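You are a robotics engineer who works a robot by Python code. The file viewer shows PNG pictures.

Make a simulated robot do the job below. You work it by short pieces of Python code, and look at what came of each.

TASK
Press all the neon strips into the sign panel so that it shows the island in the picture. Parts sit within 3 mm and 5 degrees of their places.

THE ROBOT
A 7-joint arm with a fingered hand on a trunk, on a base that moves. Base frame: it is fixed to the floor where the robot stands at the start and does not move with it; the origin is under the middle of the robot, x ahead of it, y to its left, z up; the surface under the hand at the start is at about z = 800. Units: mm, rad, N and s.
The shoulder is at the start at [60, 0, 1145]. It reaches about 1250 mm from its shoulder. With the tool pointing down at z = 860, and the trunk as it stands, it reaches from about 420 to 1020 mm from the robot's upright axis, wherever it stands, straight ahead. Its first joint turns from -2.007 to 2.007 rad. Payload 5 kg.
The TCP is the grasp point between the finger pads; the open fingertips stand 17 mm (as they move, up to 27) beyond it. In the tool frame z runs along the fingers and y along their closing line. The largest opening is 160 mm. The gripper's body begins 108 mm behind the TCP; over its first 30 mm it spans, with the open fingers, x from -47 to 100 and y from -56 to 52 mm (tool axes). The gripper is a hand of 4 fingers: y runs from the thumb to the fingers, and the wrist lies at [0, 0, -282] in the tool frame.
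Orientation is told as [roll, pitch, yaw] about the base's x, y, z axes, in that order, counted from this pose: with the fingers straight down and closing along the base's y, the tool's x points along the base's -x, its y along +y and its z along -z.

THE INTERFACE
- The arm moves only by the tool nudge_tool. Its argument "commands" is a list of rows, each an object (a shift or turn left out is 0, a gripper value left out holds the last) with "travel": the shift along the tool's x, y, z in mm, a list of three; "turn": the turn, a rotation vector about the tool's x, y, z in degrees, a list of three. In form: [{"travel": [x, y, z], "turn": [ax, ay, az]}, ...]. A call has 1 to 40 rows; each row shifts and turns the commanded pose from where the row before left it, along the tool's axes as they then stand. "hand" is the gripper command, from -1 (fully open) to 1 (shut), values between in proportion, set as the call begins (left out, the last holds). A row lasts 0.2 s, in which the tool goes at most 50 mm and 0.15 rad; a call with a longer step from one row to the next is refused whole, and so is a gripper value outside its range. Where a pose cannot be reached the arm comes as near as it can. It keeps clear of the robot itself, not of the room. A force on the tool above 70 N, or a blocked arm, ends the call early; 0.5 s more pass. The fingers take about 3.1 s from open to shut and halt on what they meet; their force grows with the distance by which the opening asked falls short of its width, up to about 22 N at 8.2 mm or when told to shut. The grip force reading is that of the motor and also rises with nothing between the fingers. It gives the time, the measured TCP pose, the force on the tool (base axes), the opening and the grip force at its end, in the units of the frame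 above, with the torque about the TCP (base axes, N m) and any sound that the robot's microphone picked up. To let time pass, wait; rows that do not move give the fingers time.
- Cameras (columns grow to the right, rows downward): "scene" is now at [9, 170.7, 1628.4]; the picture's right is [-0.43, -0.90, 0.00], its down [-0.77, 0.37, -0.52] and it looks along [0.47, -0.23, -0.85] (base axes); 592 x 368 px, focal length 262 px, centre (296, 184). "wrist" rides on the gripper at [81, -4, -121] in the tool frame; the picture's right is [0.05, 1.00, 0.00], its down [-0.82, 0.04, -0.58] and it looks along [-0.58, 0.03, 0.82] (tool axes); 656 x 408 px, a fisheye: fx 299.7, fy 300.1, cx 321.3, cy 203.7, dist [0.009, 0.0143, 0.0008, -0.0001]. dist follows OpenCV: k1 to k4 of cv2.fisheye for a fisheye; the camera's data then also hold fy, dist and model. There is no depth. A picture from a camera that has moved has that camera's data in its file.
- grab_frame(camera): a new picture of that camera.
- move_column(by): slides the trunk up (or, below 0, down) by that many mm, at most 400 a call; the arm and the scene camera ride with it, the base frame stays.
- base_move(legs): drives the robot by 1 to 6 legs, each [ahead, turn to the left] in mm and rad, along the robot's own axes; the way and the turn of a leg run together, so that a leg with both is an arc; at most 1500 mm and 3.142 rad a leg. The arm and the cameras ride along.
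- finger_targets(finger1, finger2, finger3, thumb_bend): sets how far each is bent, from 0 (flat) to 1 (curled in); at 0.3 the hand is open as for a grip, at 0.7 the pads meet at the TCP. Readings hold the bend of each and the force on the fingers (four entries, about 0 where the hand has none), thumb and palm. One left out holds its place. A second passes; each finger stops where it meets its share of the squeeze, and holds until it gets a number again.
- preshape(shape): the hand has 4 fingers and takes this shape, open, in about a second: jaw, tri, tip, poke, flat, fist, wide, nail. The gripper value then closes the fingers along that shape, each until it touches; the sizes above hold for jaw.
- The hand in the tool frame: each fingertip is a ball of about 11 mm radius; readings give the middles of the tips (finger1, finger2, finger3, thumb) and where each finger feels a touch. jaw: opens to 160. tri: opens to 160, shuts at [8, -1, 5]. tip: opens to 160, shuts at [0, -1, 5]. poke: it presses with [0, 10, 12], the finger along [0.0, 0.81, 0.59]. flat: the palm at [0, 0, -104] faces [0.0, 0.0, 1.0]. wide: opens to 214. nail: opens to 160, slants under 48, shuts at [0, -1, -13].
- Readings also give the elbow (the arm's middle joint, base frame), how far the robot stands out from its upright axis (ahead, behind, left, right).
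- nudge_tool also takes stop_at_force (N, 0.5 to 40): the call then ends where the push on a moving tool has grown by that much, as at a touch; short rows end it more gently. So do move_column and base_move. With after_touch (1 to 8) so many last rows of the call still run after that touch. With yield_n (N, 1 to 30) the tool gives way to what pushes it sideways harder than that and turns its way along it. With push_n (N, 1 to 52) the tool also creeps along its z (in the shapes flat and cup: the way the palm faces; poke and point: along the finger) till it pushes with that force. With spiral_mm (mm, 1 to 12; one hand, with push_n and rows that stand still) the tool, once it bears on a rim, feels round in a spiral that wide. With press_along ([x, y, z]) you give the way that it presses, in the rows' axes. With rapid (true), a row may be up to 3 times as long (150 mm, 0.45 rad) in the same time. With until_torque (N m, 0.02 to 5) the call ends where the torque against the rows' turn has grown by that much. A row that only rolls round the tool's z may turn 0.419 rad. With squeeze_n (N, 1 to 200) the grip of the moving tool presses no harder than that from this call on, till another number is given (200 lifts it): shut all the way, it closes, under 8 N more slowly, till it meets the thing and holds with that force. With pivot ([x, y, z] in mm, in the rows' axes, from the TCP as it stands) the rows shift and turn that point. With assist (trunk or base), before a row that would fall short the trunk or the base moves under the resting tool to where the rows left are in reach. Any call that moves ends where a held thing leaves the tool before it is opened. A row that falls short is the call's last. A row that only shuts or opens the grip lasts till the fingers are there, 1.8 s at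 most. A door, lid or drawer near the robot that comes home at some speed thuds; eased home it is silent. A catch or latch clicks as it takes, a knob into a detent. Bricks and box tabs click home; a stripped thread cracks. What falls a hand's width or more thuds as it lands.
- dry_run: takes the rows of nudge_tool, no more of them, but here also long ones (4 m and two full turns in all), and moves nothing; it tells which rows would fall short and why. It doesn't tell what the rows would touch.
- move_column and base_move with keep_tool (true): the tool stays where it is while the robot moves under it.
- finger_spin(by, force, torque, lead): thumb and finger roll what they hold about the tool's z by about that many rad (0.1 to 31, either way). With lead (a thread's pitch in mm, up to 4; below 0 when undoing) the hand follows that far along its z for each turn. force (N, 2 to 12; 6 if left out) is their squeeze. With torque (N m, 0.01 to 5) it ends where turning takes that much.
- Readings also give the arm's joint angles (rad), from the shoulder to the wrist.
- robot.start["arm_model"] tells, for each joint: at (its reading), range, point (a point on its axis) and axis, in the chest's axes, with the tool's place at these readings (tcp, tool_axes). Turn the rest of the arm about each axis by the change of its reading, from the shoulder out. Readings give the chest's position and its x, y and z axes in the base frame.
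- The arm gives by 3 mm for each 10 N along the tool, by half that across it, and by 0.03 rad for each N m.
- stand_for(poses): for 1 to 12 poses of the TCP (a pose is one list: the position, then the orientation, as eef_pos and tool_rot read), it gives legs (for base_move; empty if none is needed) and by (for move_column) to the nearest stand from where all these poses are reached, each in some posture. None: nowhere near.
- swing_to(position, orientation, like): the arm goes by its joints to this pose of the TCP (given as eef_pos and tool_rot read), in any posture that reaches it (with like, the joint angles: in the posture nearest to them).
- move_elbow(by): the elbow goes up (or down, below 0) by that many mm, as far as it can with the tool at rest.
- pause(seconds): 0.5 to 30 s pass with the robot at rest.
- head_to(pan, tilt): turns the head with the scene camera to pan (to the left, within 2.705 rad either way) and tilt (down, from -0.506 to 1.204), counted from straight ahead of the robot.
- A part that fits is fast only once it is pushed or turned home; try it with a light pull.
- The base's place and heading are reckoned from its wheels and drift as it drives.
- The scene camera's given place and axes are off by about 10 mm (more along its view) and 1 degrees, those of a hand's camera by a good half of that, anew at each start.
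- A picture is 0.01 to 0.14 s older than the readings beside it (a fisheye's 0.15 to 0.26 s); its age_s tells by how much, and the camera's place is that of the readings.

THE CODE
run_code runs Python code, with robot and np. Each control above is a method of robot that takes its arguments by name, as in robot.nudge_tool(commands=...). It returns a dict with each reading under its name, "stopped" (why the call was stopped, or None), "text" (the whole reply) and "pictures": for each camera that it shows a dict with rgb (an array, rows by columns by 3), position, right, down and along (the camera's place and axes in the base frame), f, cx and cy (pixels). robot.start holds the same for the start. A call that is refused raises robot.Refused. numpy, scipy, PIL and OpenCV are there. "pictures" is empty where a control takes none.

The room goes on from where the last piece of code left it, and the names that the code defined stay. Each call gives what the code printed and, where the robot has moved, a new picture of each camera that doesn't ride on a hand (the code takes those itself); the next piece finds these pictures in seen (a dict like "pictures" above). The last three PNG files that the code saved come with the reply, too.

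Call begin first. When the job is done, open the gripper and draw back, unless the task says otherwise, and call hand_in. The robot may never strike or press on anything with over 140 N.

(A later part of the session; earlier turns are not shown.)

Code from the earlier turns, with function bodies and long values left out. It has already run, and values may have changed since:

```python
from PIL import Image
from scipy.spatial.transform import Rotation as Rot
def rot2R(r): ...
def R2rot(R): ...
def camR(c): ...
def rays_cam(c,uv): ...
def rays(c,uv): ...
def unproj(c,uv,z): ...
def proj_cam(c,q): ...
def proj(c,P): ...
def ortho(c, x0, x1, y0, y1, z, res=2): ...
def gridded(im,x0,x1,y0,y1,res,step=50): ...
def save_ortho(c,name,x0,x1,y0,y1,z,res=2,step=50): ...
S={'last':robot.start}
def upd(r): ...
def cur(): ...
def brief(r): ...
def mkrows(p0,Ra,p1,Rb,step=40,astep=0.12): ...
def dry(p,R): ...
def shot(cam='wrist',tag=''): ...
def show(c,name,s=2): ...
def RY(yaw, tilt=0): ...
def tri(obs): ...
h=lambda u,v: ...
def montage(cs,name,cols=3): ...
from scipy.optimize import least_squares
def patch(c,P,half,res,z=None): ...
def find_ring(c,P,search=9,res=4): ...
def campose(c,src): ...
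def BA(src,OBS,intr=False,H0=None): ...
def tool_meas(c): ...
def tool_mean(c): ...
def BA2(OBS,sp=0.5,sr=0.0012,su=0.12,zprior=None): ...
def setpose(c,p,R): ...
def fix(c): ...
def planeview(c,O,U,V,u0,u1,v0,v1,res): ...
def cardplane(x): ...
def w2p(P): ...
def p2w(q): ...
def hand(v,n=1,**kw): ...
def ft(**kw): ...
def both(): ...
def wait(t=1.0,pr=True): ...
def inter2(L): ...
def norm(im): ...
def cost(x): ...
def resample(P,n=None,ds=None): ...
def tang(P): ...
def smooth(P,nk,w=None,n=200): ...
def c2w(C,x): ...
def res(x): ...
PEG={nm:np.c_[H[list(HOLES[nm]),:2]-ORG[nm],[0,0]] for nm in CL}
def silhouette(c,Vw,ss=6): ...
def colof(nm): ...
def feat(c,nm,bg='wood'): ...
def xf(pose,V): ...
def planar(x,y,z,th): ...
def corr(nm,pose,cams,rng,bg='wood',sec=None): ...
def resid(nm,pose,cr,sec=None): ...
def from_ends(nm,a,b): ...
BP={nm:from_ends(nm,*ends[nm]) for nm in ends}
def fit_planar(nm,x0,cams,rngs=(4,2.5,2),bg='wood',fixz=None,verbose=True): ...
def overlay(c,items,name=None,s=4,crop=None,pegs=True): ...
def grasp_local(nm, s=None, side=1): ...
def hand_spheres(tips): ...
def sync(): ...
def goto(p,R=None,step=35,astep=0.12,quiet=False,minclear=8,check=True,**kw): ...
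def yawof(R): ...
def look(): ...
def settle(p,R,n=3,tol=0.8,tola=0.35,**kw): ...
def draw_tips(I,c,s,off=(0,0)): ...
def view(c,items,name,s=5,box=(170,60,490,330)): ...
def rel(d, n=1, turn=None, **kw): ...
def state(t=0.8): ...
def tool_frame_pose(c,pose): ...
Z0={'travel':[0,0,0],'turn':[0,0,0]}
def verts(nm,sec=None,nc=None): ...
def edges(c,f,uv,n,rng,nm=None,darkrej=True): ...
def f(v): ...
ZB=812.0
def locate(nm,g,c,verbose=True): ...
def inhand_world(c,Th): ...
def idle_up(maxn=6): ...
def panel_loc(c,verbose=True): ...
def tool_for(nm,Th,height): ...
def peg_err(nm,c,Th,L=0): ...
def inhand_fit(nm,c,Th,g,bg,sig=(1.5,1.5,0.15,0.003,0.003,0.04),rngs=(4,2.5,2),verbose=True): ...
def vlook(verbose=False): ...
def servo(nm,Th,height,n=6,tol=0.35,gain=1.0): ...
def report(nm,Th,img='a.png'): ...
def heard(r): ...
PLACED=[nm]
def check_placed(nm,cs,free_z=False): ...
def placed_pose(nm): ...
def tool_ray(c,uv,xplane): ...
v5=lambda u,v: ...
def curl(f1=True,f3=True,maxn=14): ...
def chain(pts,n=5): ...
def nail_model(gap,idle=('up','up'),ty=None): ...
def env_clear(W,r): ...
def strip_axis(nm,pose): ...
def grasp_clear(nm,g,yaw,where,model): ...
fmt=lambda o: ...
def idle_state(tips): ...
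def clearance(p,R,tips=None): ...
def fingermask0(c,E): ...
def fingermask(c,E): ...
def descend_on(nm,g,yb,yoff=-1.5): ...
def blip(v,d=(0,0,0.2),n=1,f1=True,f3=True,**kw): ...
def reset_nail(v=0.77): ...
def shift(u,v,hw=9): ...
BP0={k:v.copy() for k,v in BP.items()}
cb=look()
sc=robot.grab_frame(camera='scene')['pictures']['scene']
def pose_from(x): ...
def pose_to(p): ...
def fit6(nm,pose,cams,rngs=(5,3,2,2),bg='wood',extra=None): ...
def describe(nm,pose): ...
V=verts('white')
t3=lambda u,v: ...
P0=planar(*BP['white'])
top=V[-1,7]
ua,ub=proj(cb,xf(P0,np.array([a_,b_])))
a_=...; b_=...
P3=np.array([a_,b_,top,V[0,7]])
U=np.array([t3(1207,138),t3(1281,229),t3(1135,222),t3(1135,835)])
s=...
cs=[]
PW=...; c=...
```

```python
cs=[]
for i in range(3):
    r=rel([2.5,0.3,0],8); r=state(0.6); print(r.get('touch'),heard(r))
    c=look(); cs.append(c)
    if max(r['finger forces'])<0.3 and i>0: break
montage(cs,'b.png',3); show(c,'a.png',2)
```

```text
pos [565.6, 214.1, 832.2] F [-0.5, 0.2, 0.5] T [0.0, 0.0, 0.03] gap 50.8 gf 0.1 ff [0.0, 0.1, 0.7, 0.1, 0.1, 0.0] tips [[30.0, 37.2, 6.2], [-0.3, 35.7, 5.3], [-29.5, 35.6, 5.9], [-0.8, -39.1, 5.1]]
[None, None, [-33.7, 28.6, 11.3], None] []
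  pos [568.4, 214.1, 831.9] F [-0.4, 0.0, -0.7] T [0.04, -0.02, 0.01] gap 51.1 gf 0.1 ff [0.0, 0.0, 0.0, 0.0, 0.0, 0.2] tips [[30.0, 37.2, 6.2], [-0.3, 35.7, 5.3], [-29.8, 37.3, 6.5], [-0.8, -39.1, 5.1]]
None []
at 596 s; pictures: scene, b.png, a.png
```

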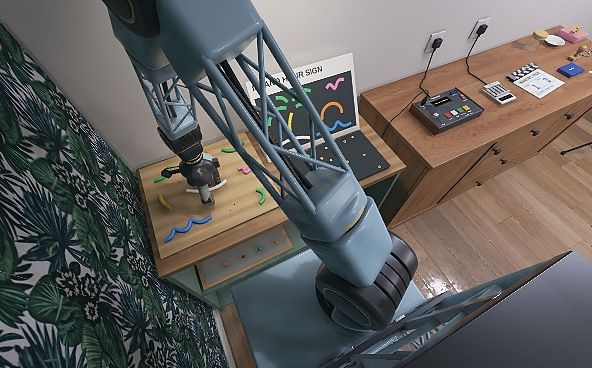

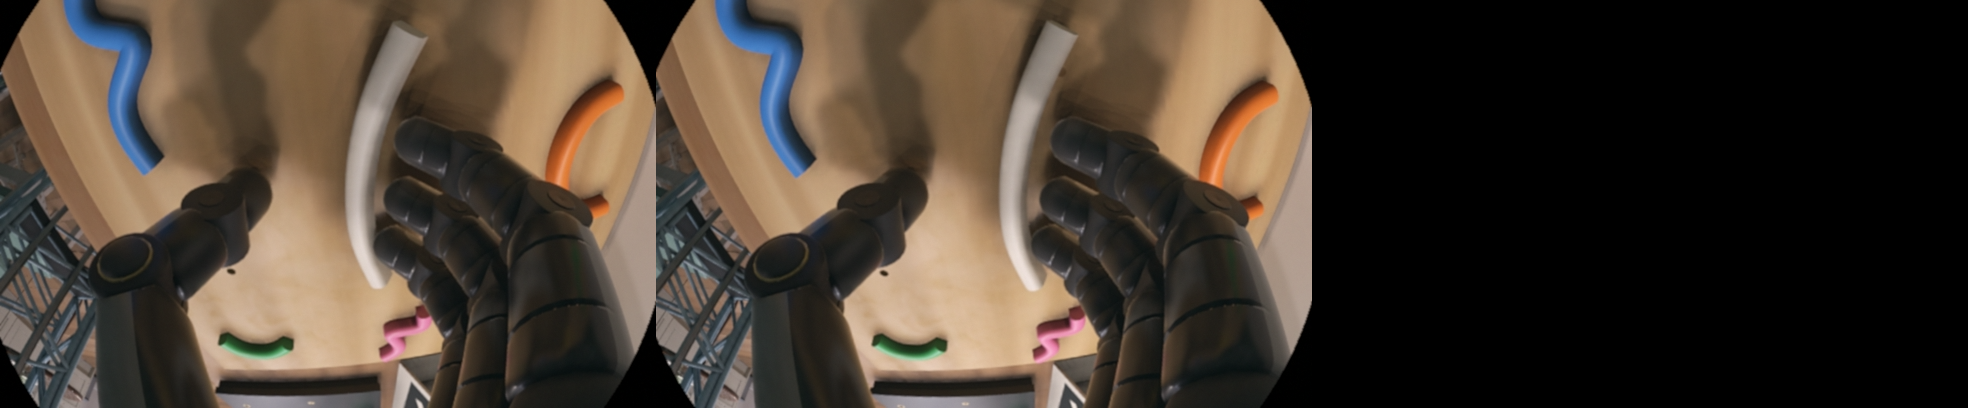

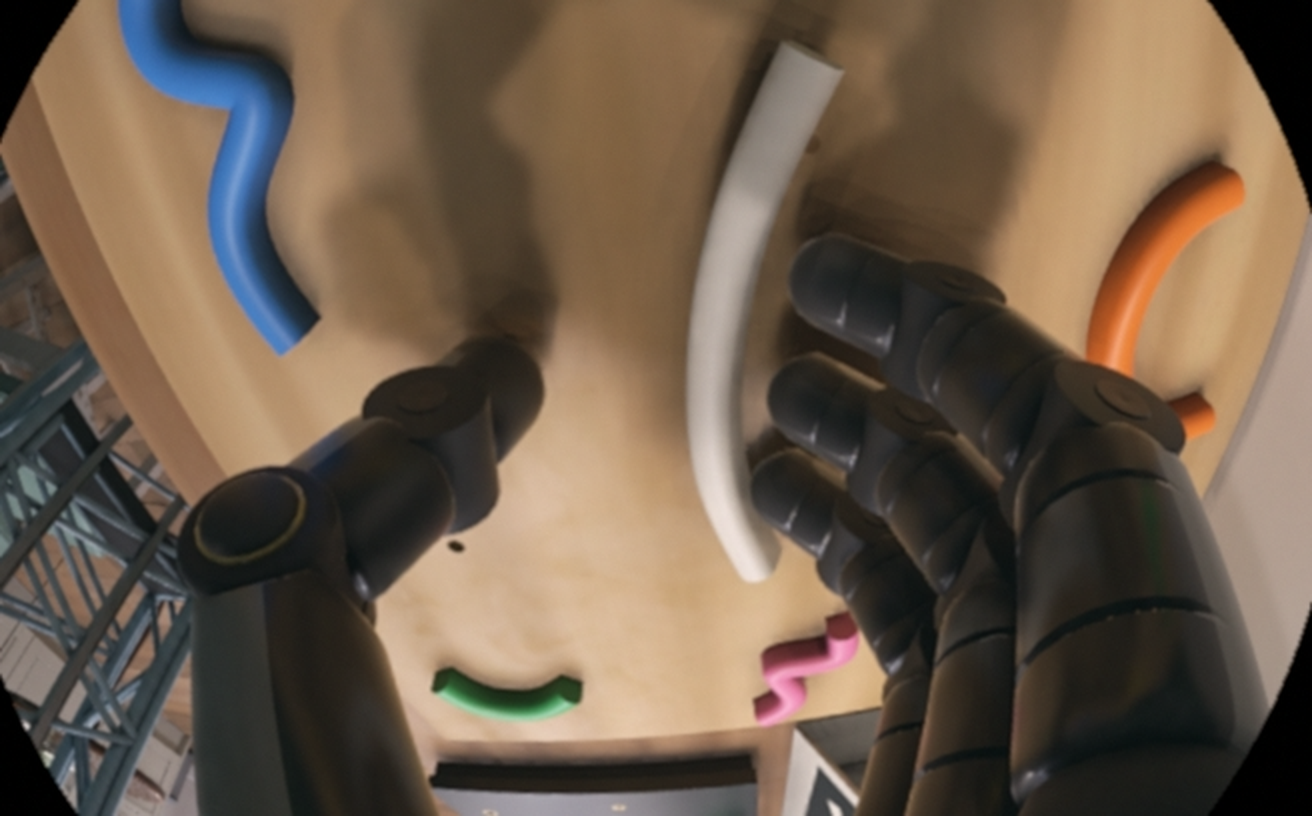

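```python
cs=[c]
rel([3,0.4,0],3); rel([0,0,40],6); cs.append(look())
goto([570,215,900],RY(-50),quiet=True); upd(robot.preshape(shape='jaw')); upd(robot.pause(seconds=1.5)); cs.append(look())
goto([600,215,880],RY(0),quiet=True); cs.append(look())
goto([580,215,880],RY(0,-18),quiet=True); cs.append(look())
P0=planar(*BP['white']); hb=xf(P0,PEG['white'])
Rr=Rot.from_euler('z',5,degrees=True).as_matrix()@Rot.from_euler('x',3.5,degrees=True).as_matrix()
Pi=(Rr@P0[0],Rr@(P0[1]-hb[0])+hb[0]+[0,0,1.5])
PW=fit6('white',Pi,cs,rngs=(6,4,3,2,2)); describe('white',PW); print(hb)
overlay(cs[-1],[('white',PW)],'a.png',6,crop=25); overlay(cs[1],[('white',PW)],'b.png',5,crop=25)
```

```text
fit6 n [238, 240, 291, 305, 225] mad 0.24
  up [-0.41  0.03  0.91] tilt 24.2 minz 813.9 at ring (np.int64(59), np.int64(24))
  peg roots [[584.9, 167.7, 818.8], [598.4, 265.4, 821.4]] tips [[587.9, 167.5, 812.0], [601.4, 265.2, 814.6]]
[[588.46 168.53 812.  ]
 [609.83 264.85 812.  ]]
at 609 s; pictures: scene, a.png, b.png
```

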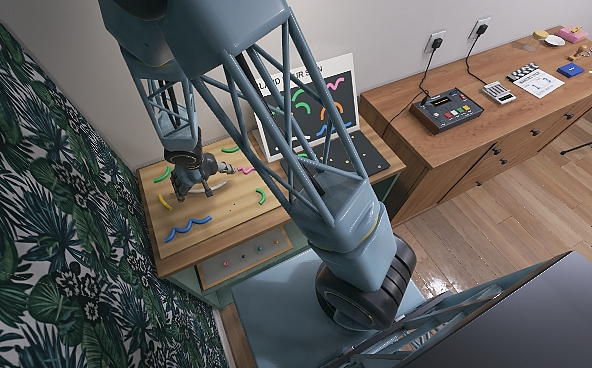

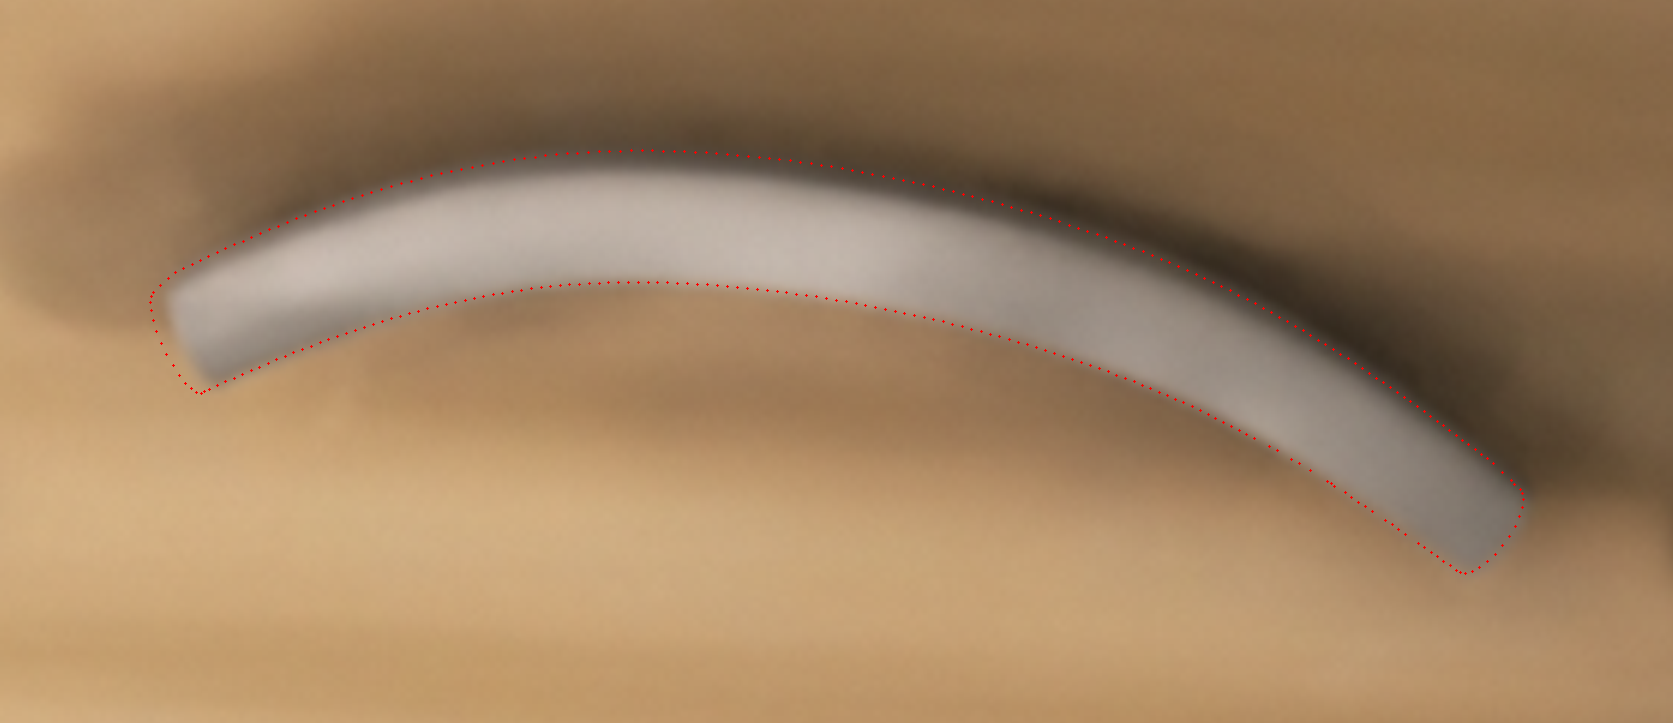

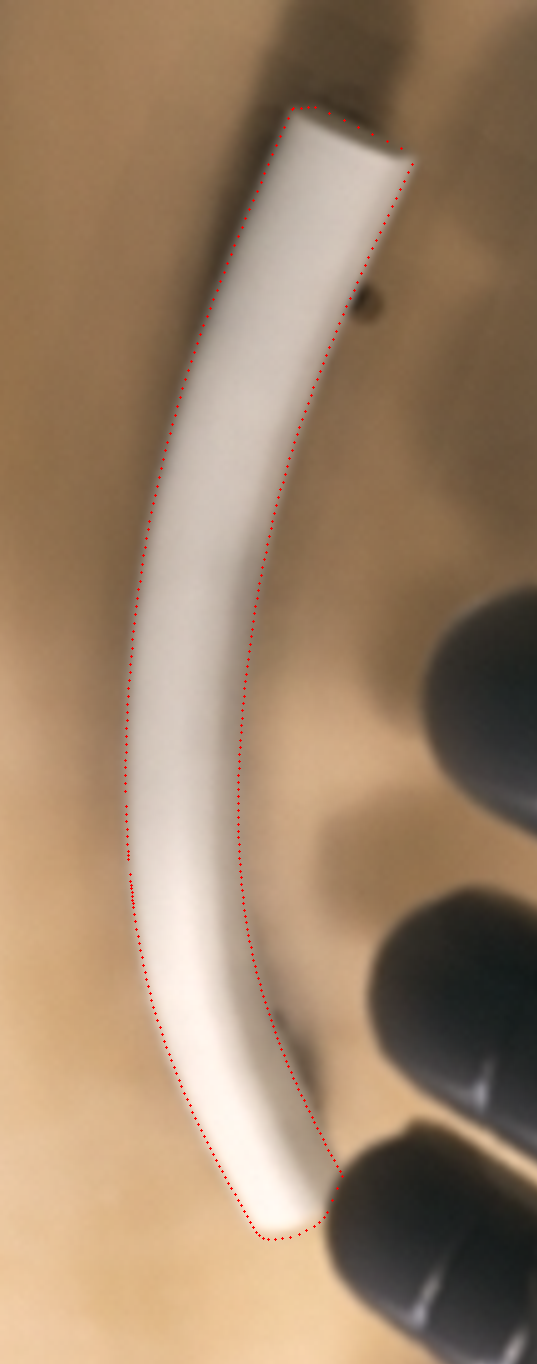

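```python
sN=116; g_,y_=grasp_local('white',sN,-1); yw=(y_+BP['white'][3]+180)%360-180; R=RY(yw); n_=R[:,1]
now=xf(PW,np.r_[g_,6]); fin=xf(P0,np.r_[g_,6]); print(now,fin,yw,(fin-now)@n_)
goto([590,235,880],RY(-55),quiet=True); hand(0.6); r=wait(1); ty=r['fingertips'][3][1]
p=now-n_*(12.5+7+3)-n_*ty; 
goto([p[0],p[1],870],R,quiet=True); c=settle([p[0],p[1],856],R,n=2)
r=rel([0,0,-23],16,stop_at_force=2); print(r['stopped']); r=state(0.5)
c=look(); print((xf(PW,np.r_[g_,6])-c['p'])@c['R'],(fin-c['p'])@c['R'])
draw_tips(overlay(c,[('white',PW)],None,3),c,3).save('a.png')
```

```text
[593.16 259.6  825.86] [606.4 259.1 818. ] -119.68925224890461 11.74860264379513
  gap 33.0 [[30.2, 25.8, 5.4], [-0.4, 26.4, 6.2], [-30.0, 26.5, 6.2], [0.6, -29.2, 4.0]] [0.62, 0.62, 0.62, 0.62] [0.0, 0.1, 0.0, 0.0, 0.1, 0.0] 0.0
settled 1 err [ 0.68  0.71 -0.19] [-0.06 -0.04 -0.11]
None
  pos [599.7, 257.3, 833.1] F [0.8, 0.2, 0.9] T [0.0, 0.01, -0.01] gap 33.0 gf 0.1 ff [0.0, 0.0, 0.0, 0.0, 0.0, 0.1] tips [[30.2, 25.8, 5.4], [-0.4, 26.4, 6.2], [-30.0, 26.5, 6.2], [0.6, -29.2, 4.0]]
[-0.42 -6.17  6.79] [ 5.73  5.57 14.65]
at 624 s; pictures: scene, a.png
```

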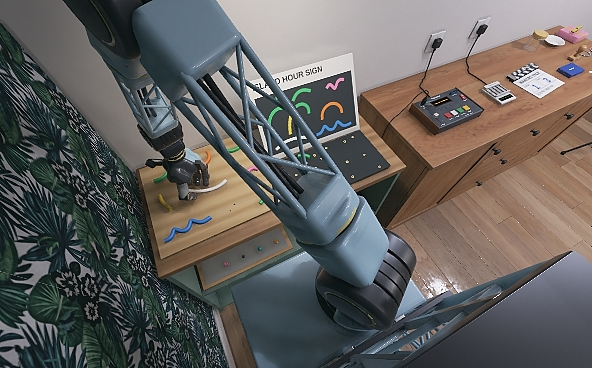

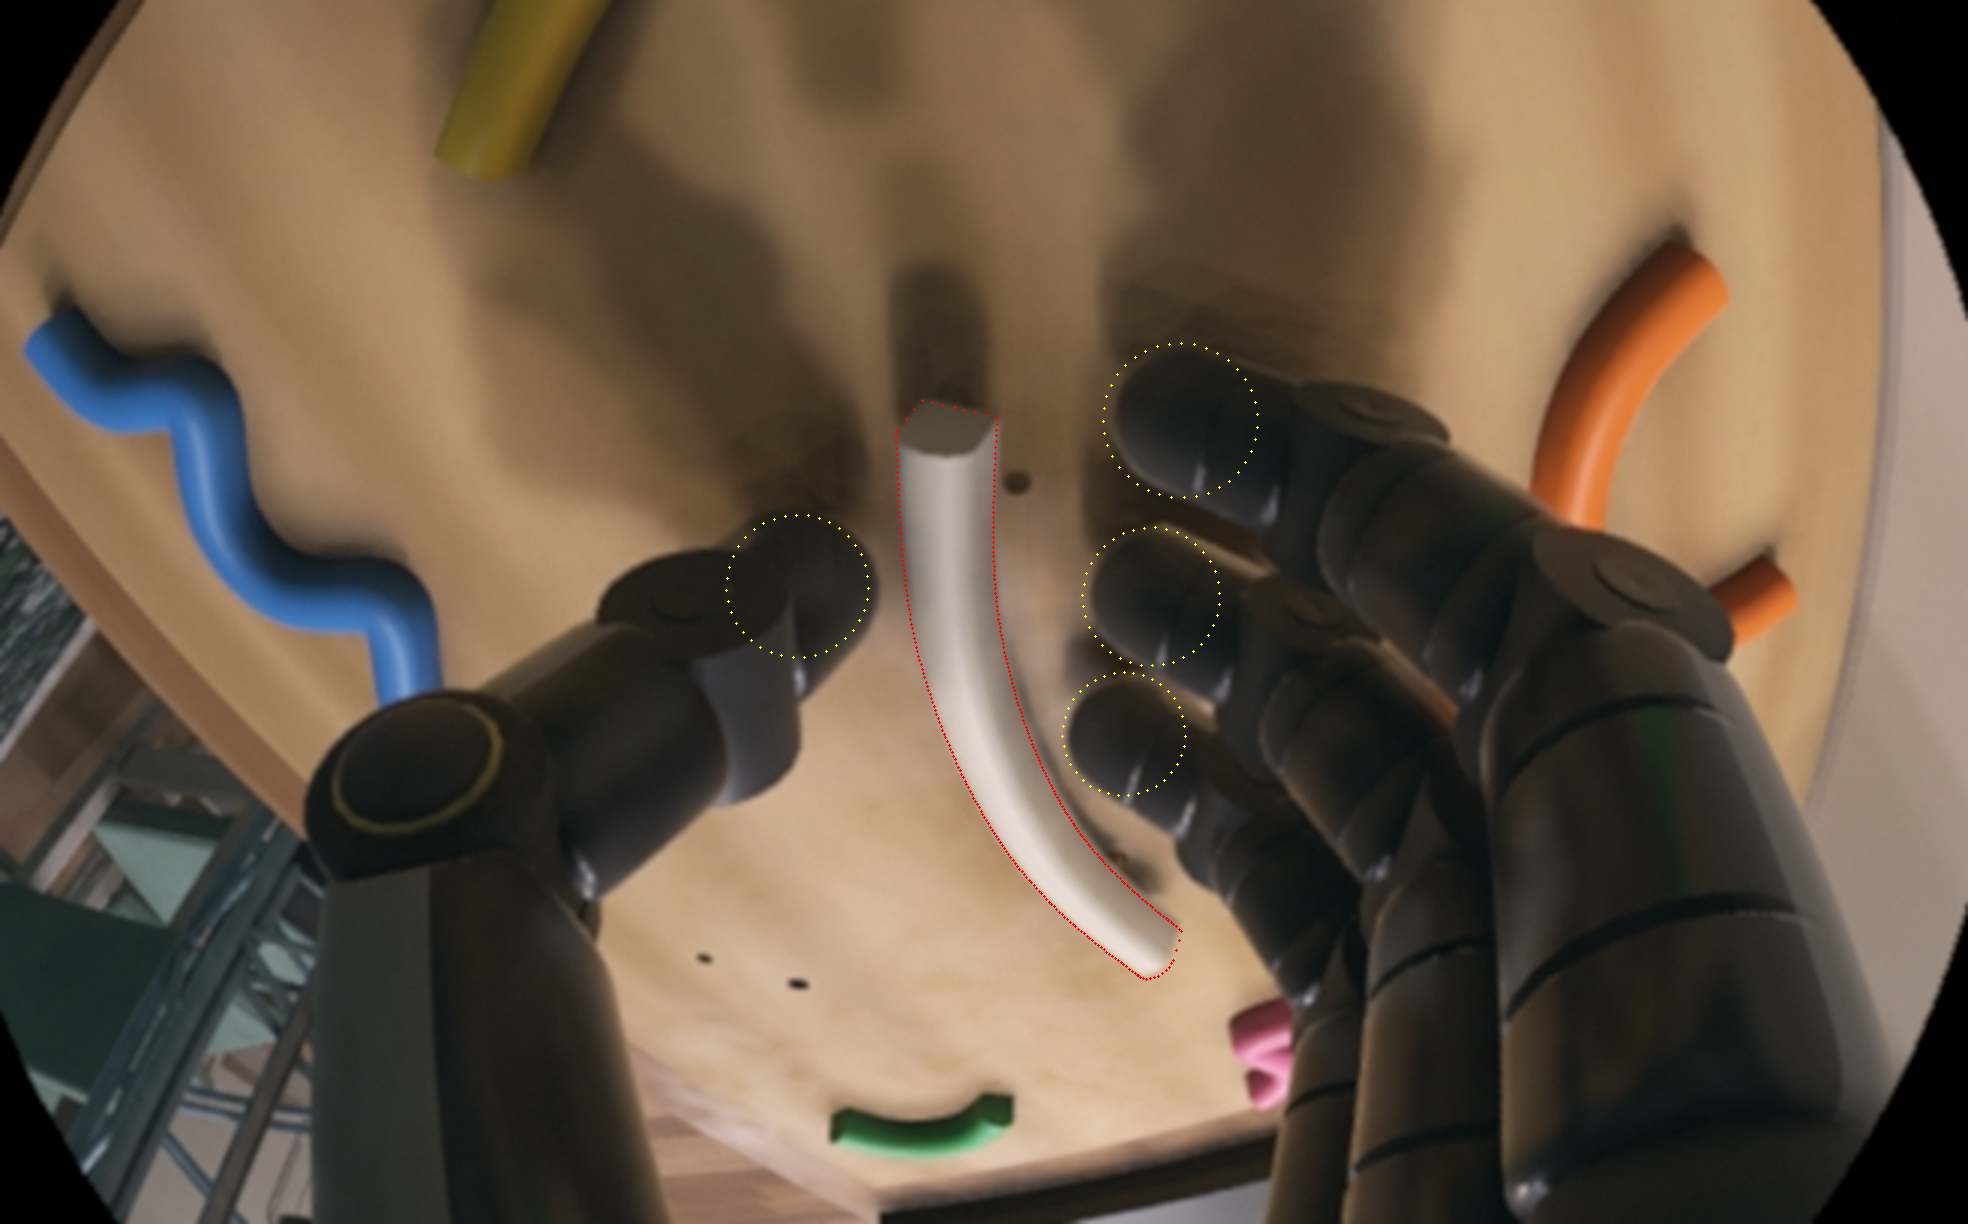

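```python
print(S['last']['elbow'],S['last']['stands out'])
dirn=np.array([0.98,-0.2,0]); cs=[]
for i in range(4):
    r=rel(dirn*2.8,6,stop_at_force=2.5); r=upd(robot.pause(seconds=0.5)); print(r['eef_pos'],r['finger forces'])
    c=look(); cs.append(c)
    PW=fit6('white',PW,[c],rngs=(10,6,3,2),extra=lambda p:(xf(p,PEG['white'][0]-[0,0,7.5])[:2]-hb[0,:2])*2); describe('white',PW)
Image.fromarray(np.hstack([c_['rgb'][90:350,240:440] for c_ in cs])).resize((2000,650),Image.LANCZOS).save('a.png')
```

```text
[365.8, 175.5, 1503.8] [686.0, 310.0, 358.0, 350.0]
[599.8, 257.0, 833.3] [0.1, 0.0, 0.0, 0.0, 0.0, 0.0]
  fit6 n [197] mad 0.18
  up [-0.34  0.01  0.94] tilt 19.9 minz 820.5 at ring (np.int64(54), np.int64(24))
  peg roots [[588.0, 169.9, 824.2], [599.1, 267.9, 827.4]] tips [[590.5, 169.9, 817.1], [601.6, 267.9, 820.4]]
[604.9, 255.4, 833.4] [0.0, 0.1, 0.0, 0.0, 0.1, 0.1]
  fit6 n [225] mad 0.18
  up [-0.65 -0.02  0.76] tilt 40.5 minz 756.2 at ring (np.int64(42), np.int64(24))
  peg roots [[560.4, 109.3, 761.2], [574.0, 206.0, 775.2]] tips [[565.3, 109.4, 755.5], [578.9, 206.1, 769.5]]
[606.7, 256.6, 832.7] [0.1, 0.0, 0.0, 0.0, 0.0, 0.0]
  fit6 n [215] mad 0.16
  up [-0.71 -0.    0.71] tilt 44.9 minz 759.7 at ring (np.int64(36), np.int64(24))
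  peg roots [[559.2, 122.2, 764.3], [578.4, 217.0, 783.9]] tips [[564.5, 122.2, 759.0], [583.7, 217.0, 778.6]]
[608.4, 253.4, 832.3] [0.1, 0.0, 0.0, 0.1, 0.1, 0.0]
  fit6 n [243] mad 0.31
  up [-0.48  0.    0.87] tilt 29.0 minz 766.5 at ring (np.int64(52), np.int64(24))
  peg roots [[564.6, 111.0, 771.5], [574.7, 209.0, 777.0]] tips [[568.3, 111.0, 764.9], [578.4, 209.0, 770.5]]
at 634 s; pictures: scene, a.png
```

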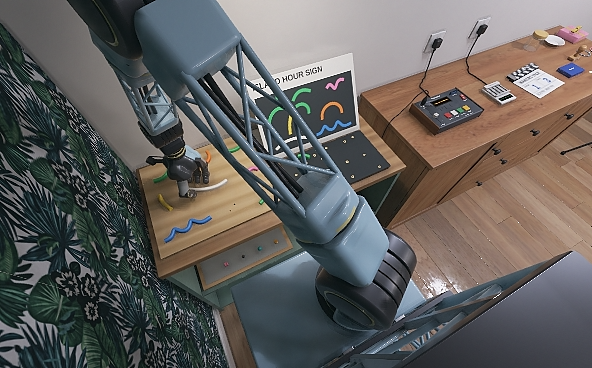

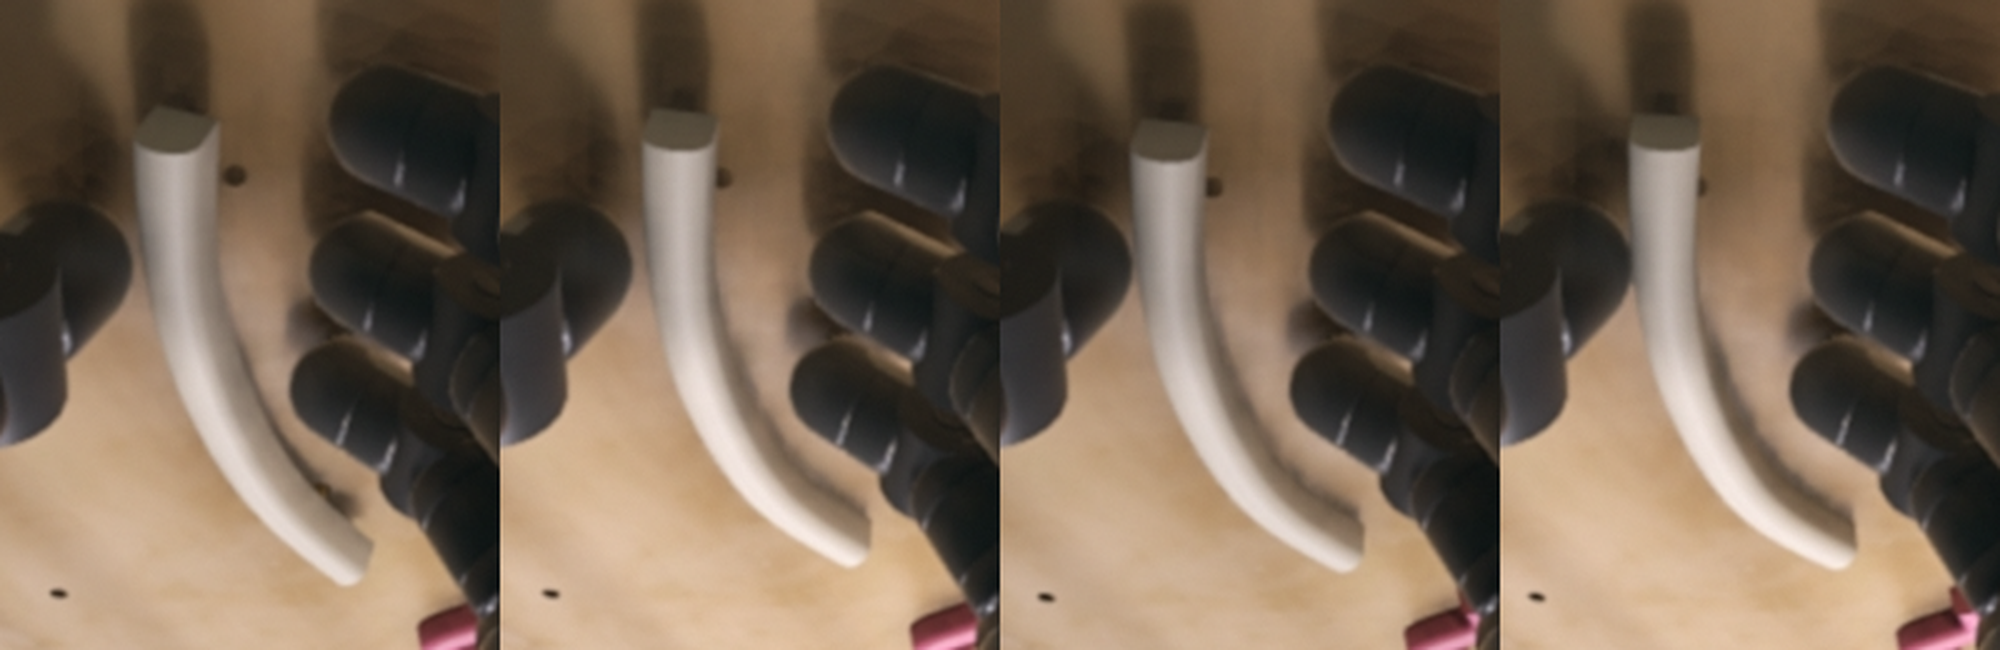

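```python
cs=[]
for i in range(4):
    r=rel(dirn*1.8,6,stop_at_force=2.0); st_=r['stopped']; r=upd(robot.pause(seconds=0.6)); c=look(); cs.append(c)
    print(r['eef_pos'],r['finger forces'],st_,'seated strip at tool y %.1f'%((fin-c['p'])@c['R'])[1])
    if st_ or r['finger forces'][4]>0.8 or ((fin-c['p'])@c['R'])[1]<-10.5: break
Image.fromarray(np.hstack([np.array(overlay(c_,[('white',P0)],None,3))[270:1050,720:1320] for c_ in cs])).save('a.png')
```

```text
[609.6, 253.7, 833.9] [0.1, 0.0, 0.0, 0.0, 0.2, 0.0] None seated strip at tool y -5.2
[612.7, 253.3, 833.5] [0.0, 0.0, 0.1, 0.0, 0.1, 0.1] None seated strip at tool y -7.0
[614.2, 251.9, 833.6] [0.1, 0.0, 0.0, 0.1, 0.1, 0.0] None seated strip at tool y -10.4
[616.5, 253.0, 833.0] [0.1, 0.1, 0.0, 0.0, 0.0, 0.0] None seated strip at tool y -11.5
at 645 s; pictures: scene
```

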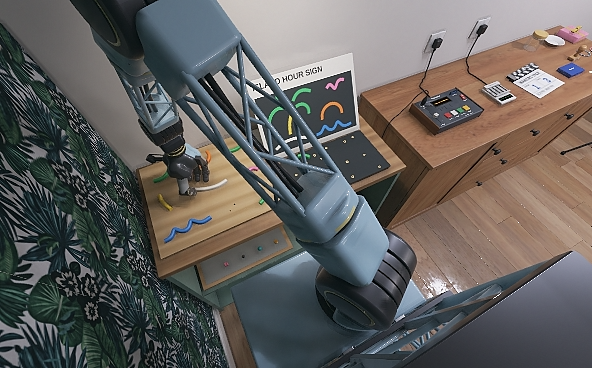

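```python
Image.fromarray(np.hstack([np.array(overlay(c_,[('white',P0)],None,3))[270:1050,760:1240] for c_ in cs])).save('b.png')
print(fit_planar('white',BP['white'],[c],fixz=ZB)[0]-BP['white'])
```

```text
white [597.24 213.67 812.   169.55] n [173] mad 0.26
[-1.91 -3.02  0.    1.  ]
at 645 s; pictures: b.png
```

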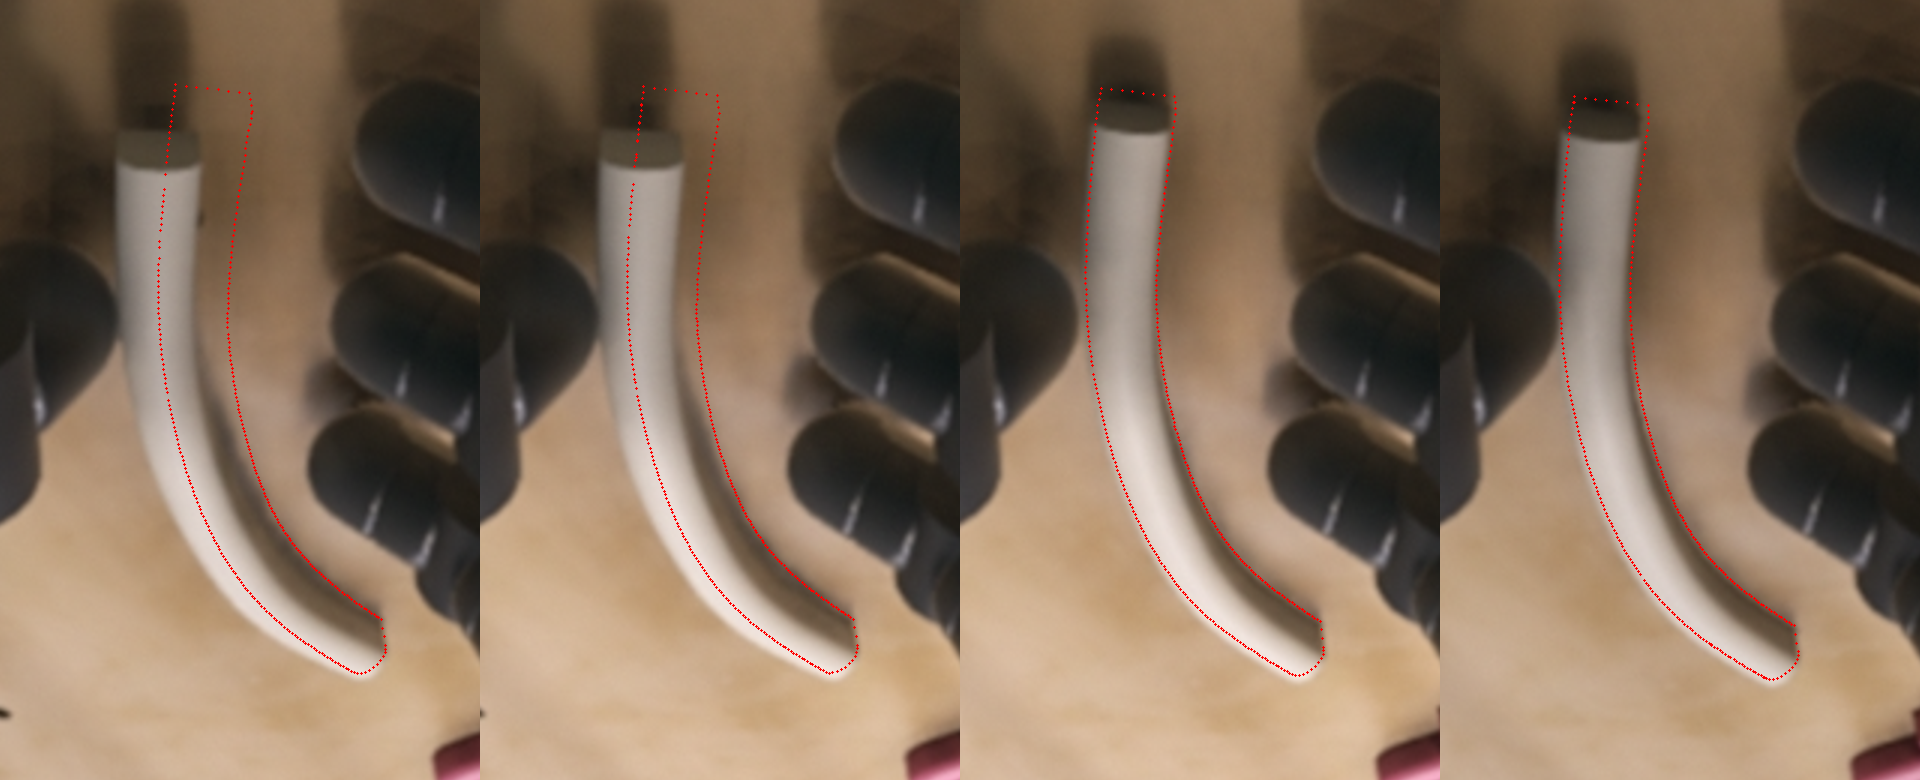

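```python
rel([-2,0,0]); rel([0,0,45],6); look()
goto([560,210,900],RY(-60),quiet=True); goto([550,205,890],RY(0),quiet=True)
upd(robot.preshape(shape='jaw')); wait(1.5)
c=settle([550,205,850],RY(0),n=2)
def board_fit(cs,names=None,init=(0,0,0)):
    # one rigid shift of the whole board, from the strips on it
    names=[k for k in BP if k not in PLACED] if names is None else names; ctr=np.array([600,211.])
    def mv(b,x):
        Rz=planar(0,0,0,x[2])[0][:2,:2]; q=Rz@(b[:2]-ctr)+ctr+x[:2]; return np.array([q[0],q[1],ZB,b[3]+x[2]])
    x=np.array(init,float)
    for rng in (8,5,3,2):
        crs={k:corr(k,planar(*mv(BP0[k],x)),cs,rng) for k in names}; crs={k:v for k,v in crs.items() if v}
        s=least_squares(lambda v:np.concatenate([resid(k,planar(*mv(BP0[k],v)),cr) for k,cr in crs.items()]),x,loss='cauchy',f_scale=0.6,diff_step=None); x=s.x
    print('  board shift',x,'mad %.2f'%np.median(np.abs(s.fun)),{k:sum(len(a[1]) for a in v) for k,v in crs.items()})
    for k in names: BP[k]=mv(BP0[k],x)
    return x
bx=board_fit([c])
r=rel([0,0,-14],3); r=rel([0,0,-12],16,stop_at_force=3); print(r['stopped']); 
r=upd(robot.nudge_tool(commands=[Z0]*6,push_n=16)); r=state(0.5); print(r.get('touch'))
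cb=look()
r=rel([-10,-1.3,0],10,push_n=16); brief(r); print(r.get('touch'))
c=look(); Image.fromarray(np.hstack([cb['rgb'],c['rgb']])).save('a.png')
```

```text
gap 158.7 [[29.2, 90.4, 5.6], [-0.5, 90.3, 5.4], [-29.4, 90.7, 6.3], [-0.1, -90.4, 3.1]] [0.3, 0.3, 0.3, 0.31] [0.0, 0.0, 0.0, 0.0, 0.0, 0.0] 0.0
settled 1 err [ 0.51 -0.51 -0.78] [ 0.22 -0.14  0.29]
  board shift [ 0.91 -0.38  0.16] mad 0.56 {'blue': 318, 'white': 287, 'orange': 296, 'pink': 29, 'gmid': 60, 'gcurl': 98, 'glong': 87}
stopped in row 14: the force on the tool changed by as much as was asked; the commanded pose now lies on the row's line, as far along as the tool got
  pos [549.0, 205.4, 826.5] F [-1.3, -0.6, 17.0] T [0.03, 0.1, 0.0] gap 159.6 gf 0.0 ff [3.5, 3.6, 1.9, 0.0, 8.2, 0.0] tips [[30.2, 90.6, 5.4], [-0.4, 90.9, 6.4], [-29.9, 91.3, 6.0], [-0.1, -94.3, 4.7]]
[[29.7, 90.7, 15.9], [0.0, 90.6, 14.8], [-29.6, 90.9, 15.9], [-0.9, -93.8, 14.1]]
t 666.4 pos [542.5, 204.8, 827.3] rot [0.002, -0.006, 0.006] F [5.5, 0.0, 18.0] T [0.02, -0.02, 0.02] gap 160.1 gf 0.0 stop None {}
[[29.4, 90.2, 15.1], [-0.1, 89.8, 14.9], [-29.7, 90.0, 15.5], [0.0, -92.3, 14.9]]
at 667 s; pictures: scene, a.png
```

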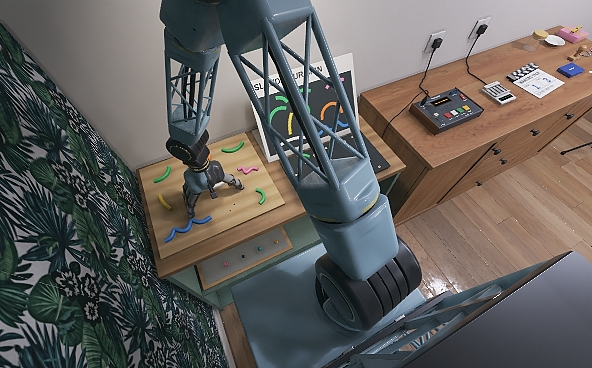

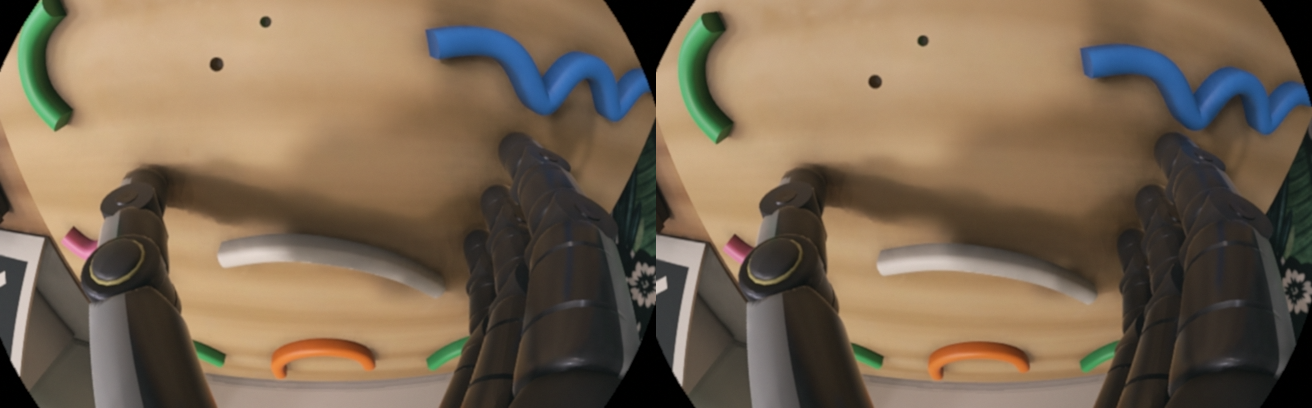

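```python
look(); rel([2,0,60],6); look()
def prepick(nm,s,side,roll=0,opening=0.72):
    g,yp=grasp_local(nm,s,side); gb=xf(planar(*BP[nm]),np.r_[g,0]); yb=(yp+BP[nm][3]+180)%360-180
    print(nm,'grasp',gb,'yawp %.1f yawb %.1f'%(yp,yb),'pick',fmt(grasp_clear(nm,g,yp,'board',nail_model(23,('droop','droop')))),'place',fmt({k:v for k,v in grasp_clear(nm,g,yp,'panel',nail_model(18)).items() if k in PLACED+['card']}))
    return g,yp,gb,yb
def RYR(yaw,roll=0): return RY(yaw)@Rot.from_euler('x',roll,degrees=True).as_matrix()
print(RYR(0,3)@np.array([0,125,0]))
nm='white'; g,yp,gb,yb=prepick(nm,42,1)
goto([560,190,920],RY(45),quiet=True); goto([gb[0],gb[1],910],RY(yb),quiet=True)
upd(robot.nudge_tool(commands=[Z0],squeeze_n=20)); r=reset_nail(0.72); print(r['fingertips'])
c,x_=descend_on(nm,g,yb,yoff=-1.7)
view(c,[(nm,planar(*x_))],'a.png',4,(130,40,530,340))
```

```text
[  0.   124.83  -6.54]
white grasp [587.39 188.03 812.  ] yawp -78.4 yawb 90.3 pick {} place {}
[[29.9, 123.0, -12.4], [0.0, 21.9, -11.8], [-30.4, 124.0, -14.8], [-0.5, -24.1, -14.4]]
  pose [599.04 216.5  812.   169.22] grasp point in tool [-0.38  0.6  96.51]
  pose [597.86 216.85 812.   169.33] grasp point in tool [-0.86 -2.19 34.04]
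  pose [598.61 217.52 812.   169.43] grasp point in tool [ 1.69 -0.36 14.08]
  pose [598.74 217.59 812.   169.41] grasp point in tool [ 1.62 -0.48 14.08]
  pos [585.5, 188.7, 813.8] F [0.6, 0.7, 0.1] T [-0.01, 0.04, 0.01] gap 22.9 gf 0.1 ff [0.1, 0.0, 0.1, 0.2, 0.0, 0.0] tips [[29.5, 124.9, -15.4], [0.0, 21.9, -11.8], [-30.4, 124.0, -14.8], [-0.5, -24.1, -14.4]]
  pose [599.2  217.74 812.   169.48] grasp point in tool [ 0.22 -1.72  2.04]
  pos [583.8, 188.1, 810.9] F [0.7, -0.3, 4.1] T [-0.02, 0.0, 0.0] gap 22.2 gf 0.1 ff [0.0, 1.9, 0.0, 0.0, 2.1, 0.1] tips [[29.5, 124.9, -15.4], [0.0, 21.9, -11.8], [-30.4, 124.0, -14.8], [-0.5, -24.1, -14.4]]
[None, [0.7, 17.7, -1.1], None, [-0.7, -23.6, -0.7]]
  pose [597.85 217.33 812.   169.69] grasp point in tool [ 0.05 -1.96 -0.82]
at 690 s; pictures: scene, a.png
```

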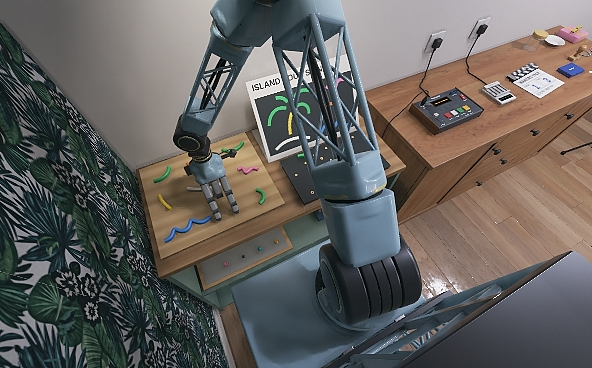

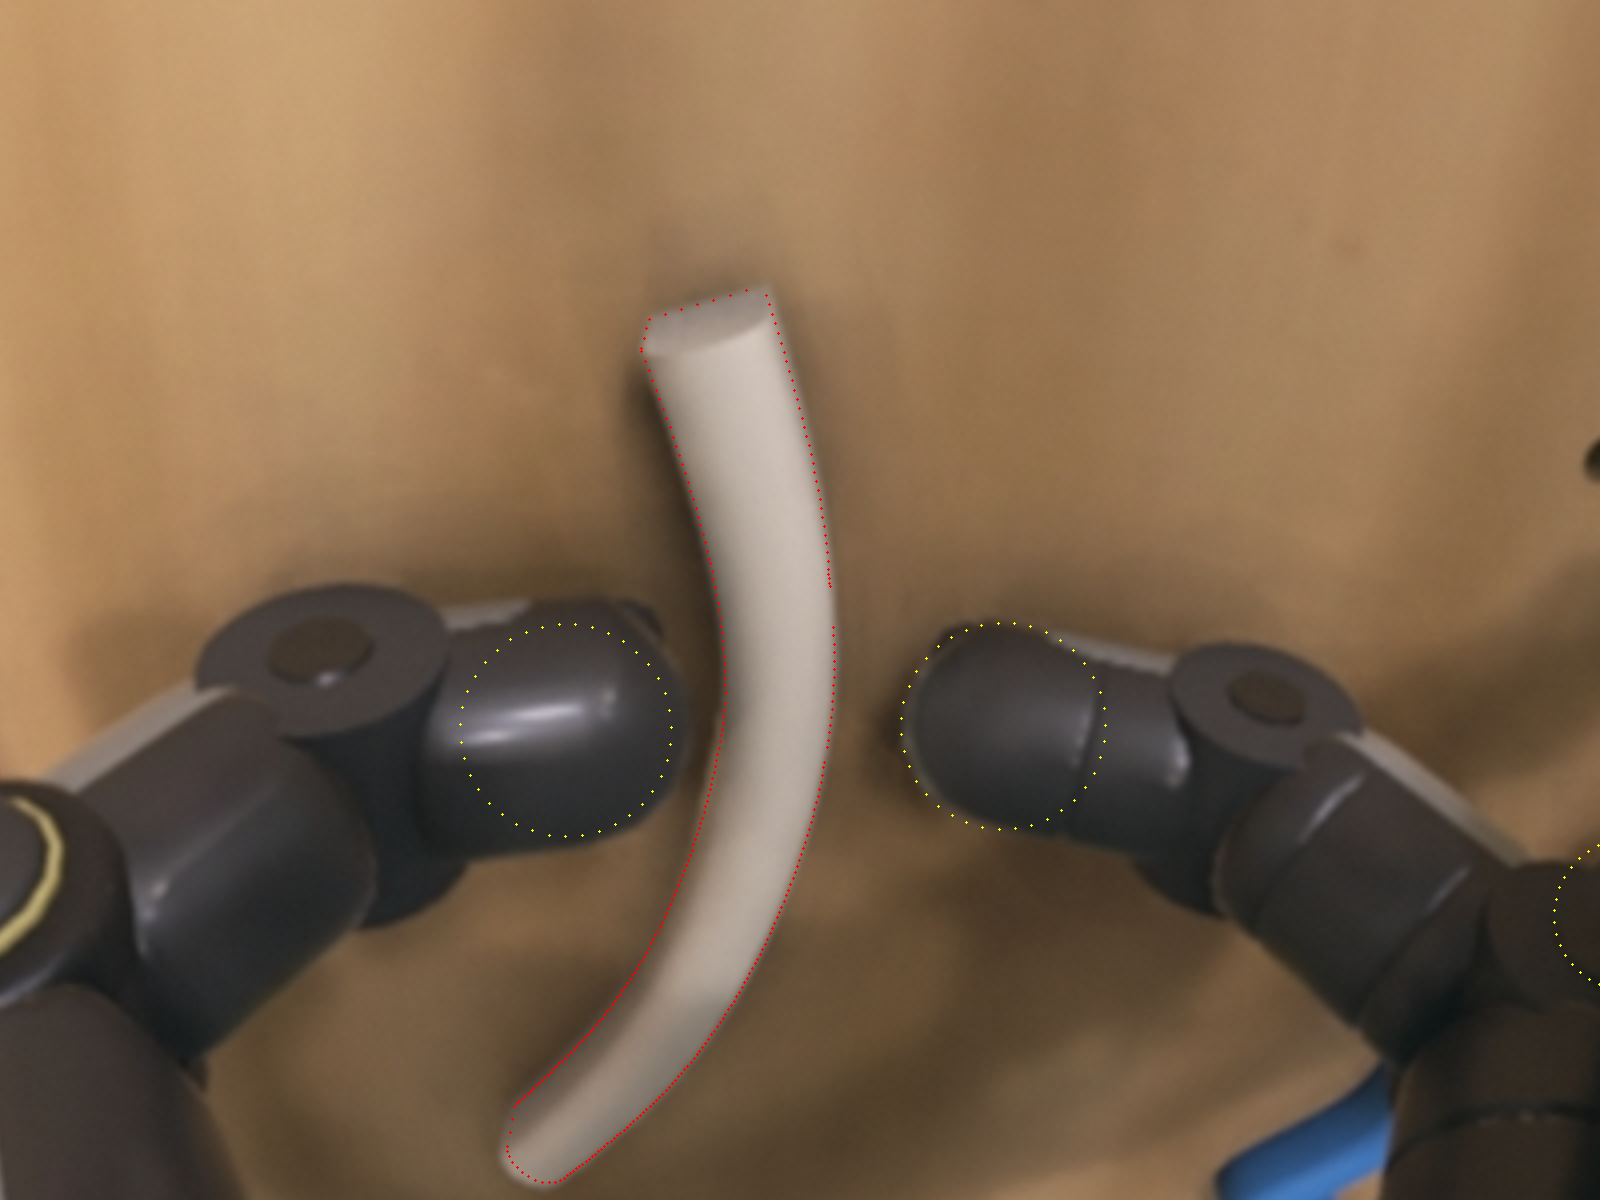

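```python
def close_nail(sq=15):
    r=upd(robot.nudge_tool(commands=[Z0]*9,hand=1.0,squeeze_n=sq,push_n=3)); r=state(0.6); print('  touch',r.get('touch')); return r
r=close_nail(20); cb=look()
r=rel([-6,-0.5,0],12,stop_at_force=10); print(r['stopped']); r=state(0.6); print(r.get('touch'))
c=look(); Image.fromarray(np.hstack([cb['rgb'],c['rgb']])).resize((1968,612)).save('a.png')
```

```text
pos [583.3, 188.8, 811.4] F [0.3, 0.5, 7.1] T [-0.03, 0.98, -0.06] gap 4.4 gf 20.5 ff [4.4, 13.5, 4.3, 0.0, 17.4, 0.0] tips [[30.5, 112.5, -6.1], [0.2, 10.6, -11.8], [-30.0, 112.7, -5.7], [0.0, -17.0, -14.1]]
  touch [[29.8, 113.0, 3.2], [0.2, 2.5, -8.6], [-29.6, 113.9, 3.0], [-1.9, -7.8, -8.3]]
None
  pos [581.4, 190.6, 814.3] F [8.6, -1.3, 9.7] T [0.0, 1.07, -0.17] gap 3.1 gf 19.9 ff [4.7, 10.8, 4.9, 0.0, 22.7, 0.0] tips [[30.1, 109.8, -2.7], [0.3, 9.4, -12.6], [-30.1, 110.2, -3.6], [-0.2, -19.1, -12.9]]
[[29.7, 109.8, 5.0], [3.9, 0.2, -4.7], [-29.8, 109.3, 5.1], [-4.3, -10.2, -4.5]]
at 697 s; pictures: scene, a.png
```

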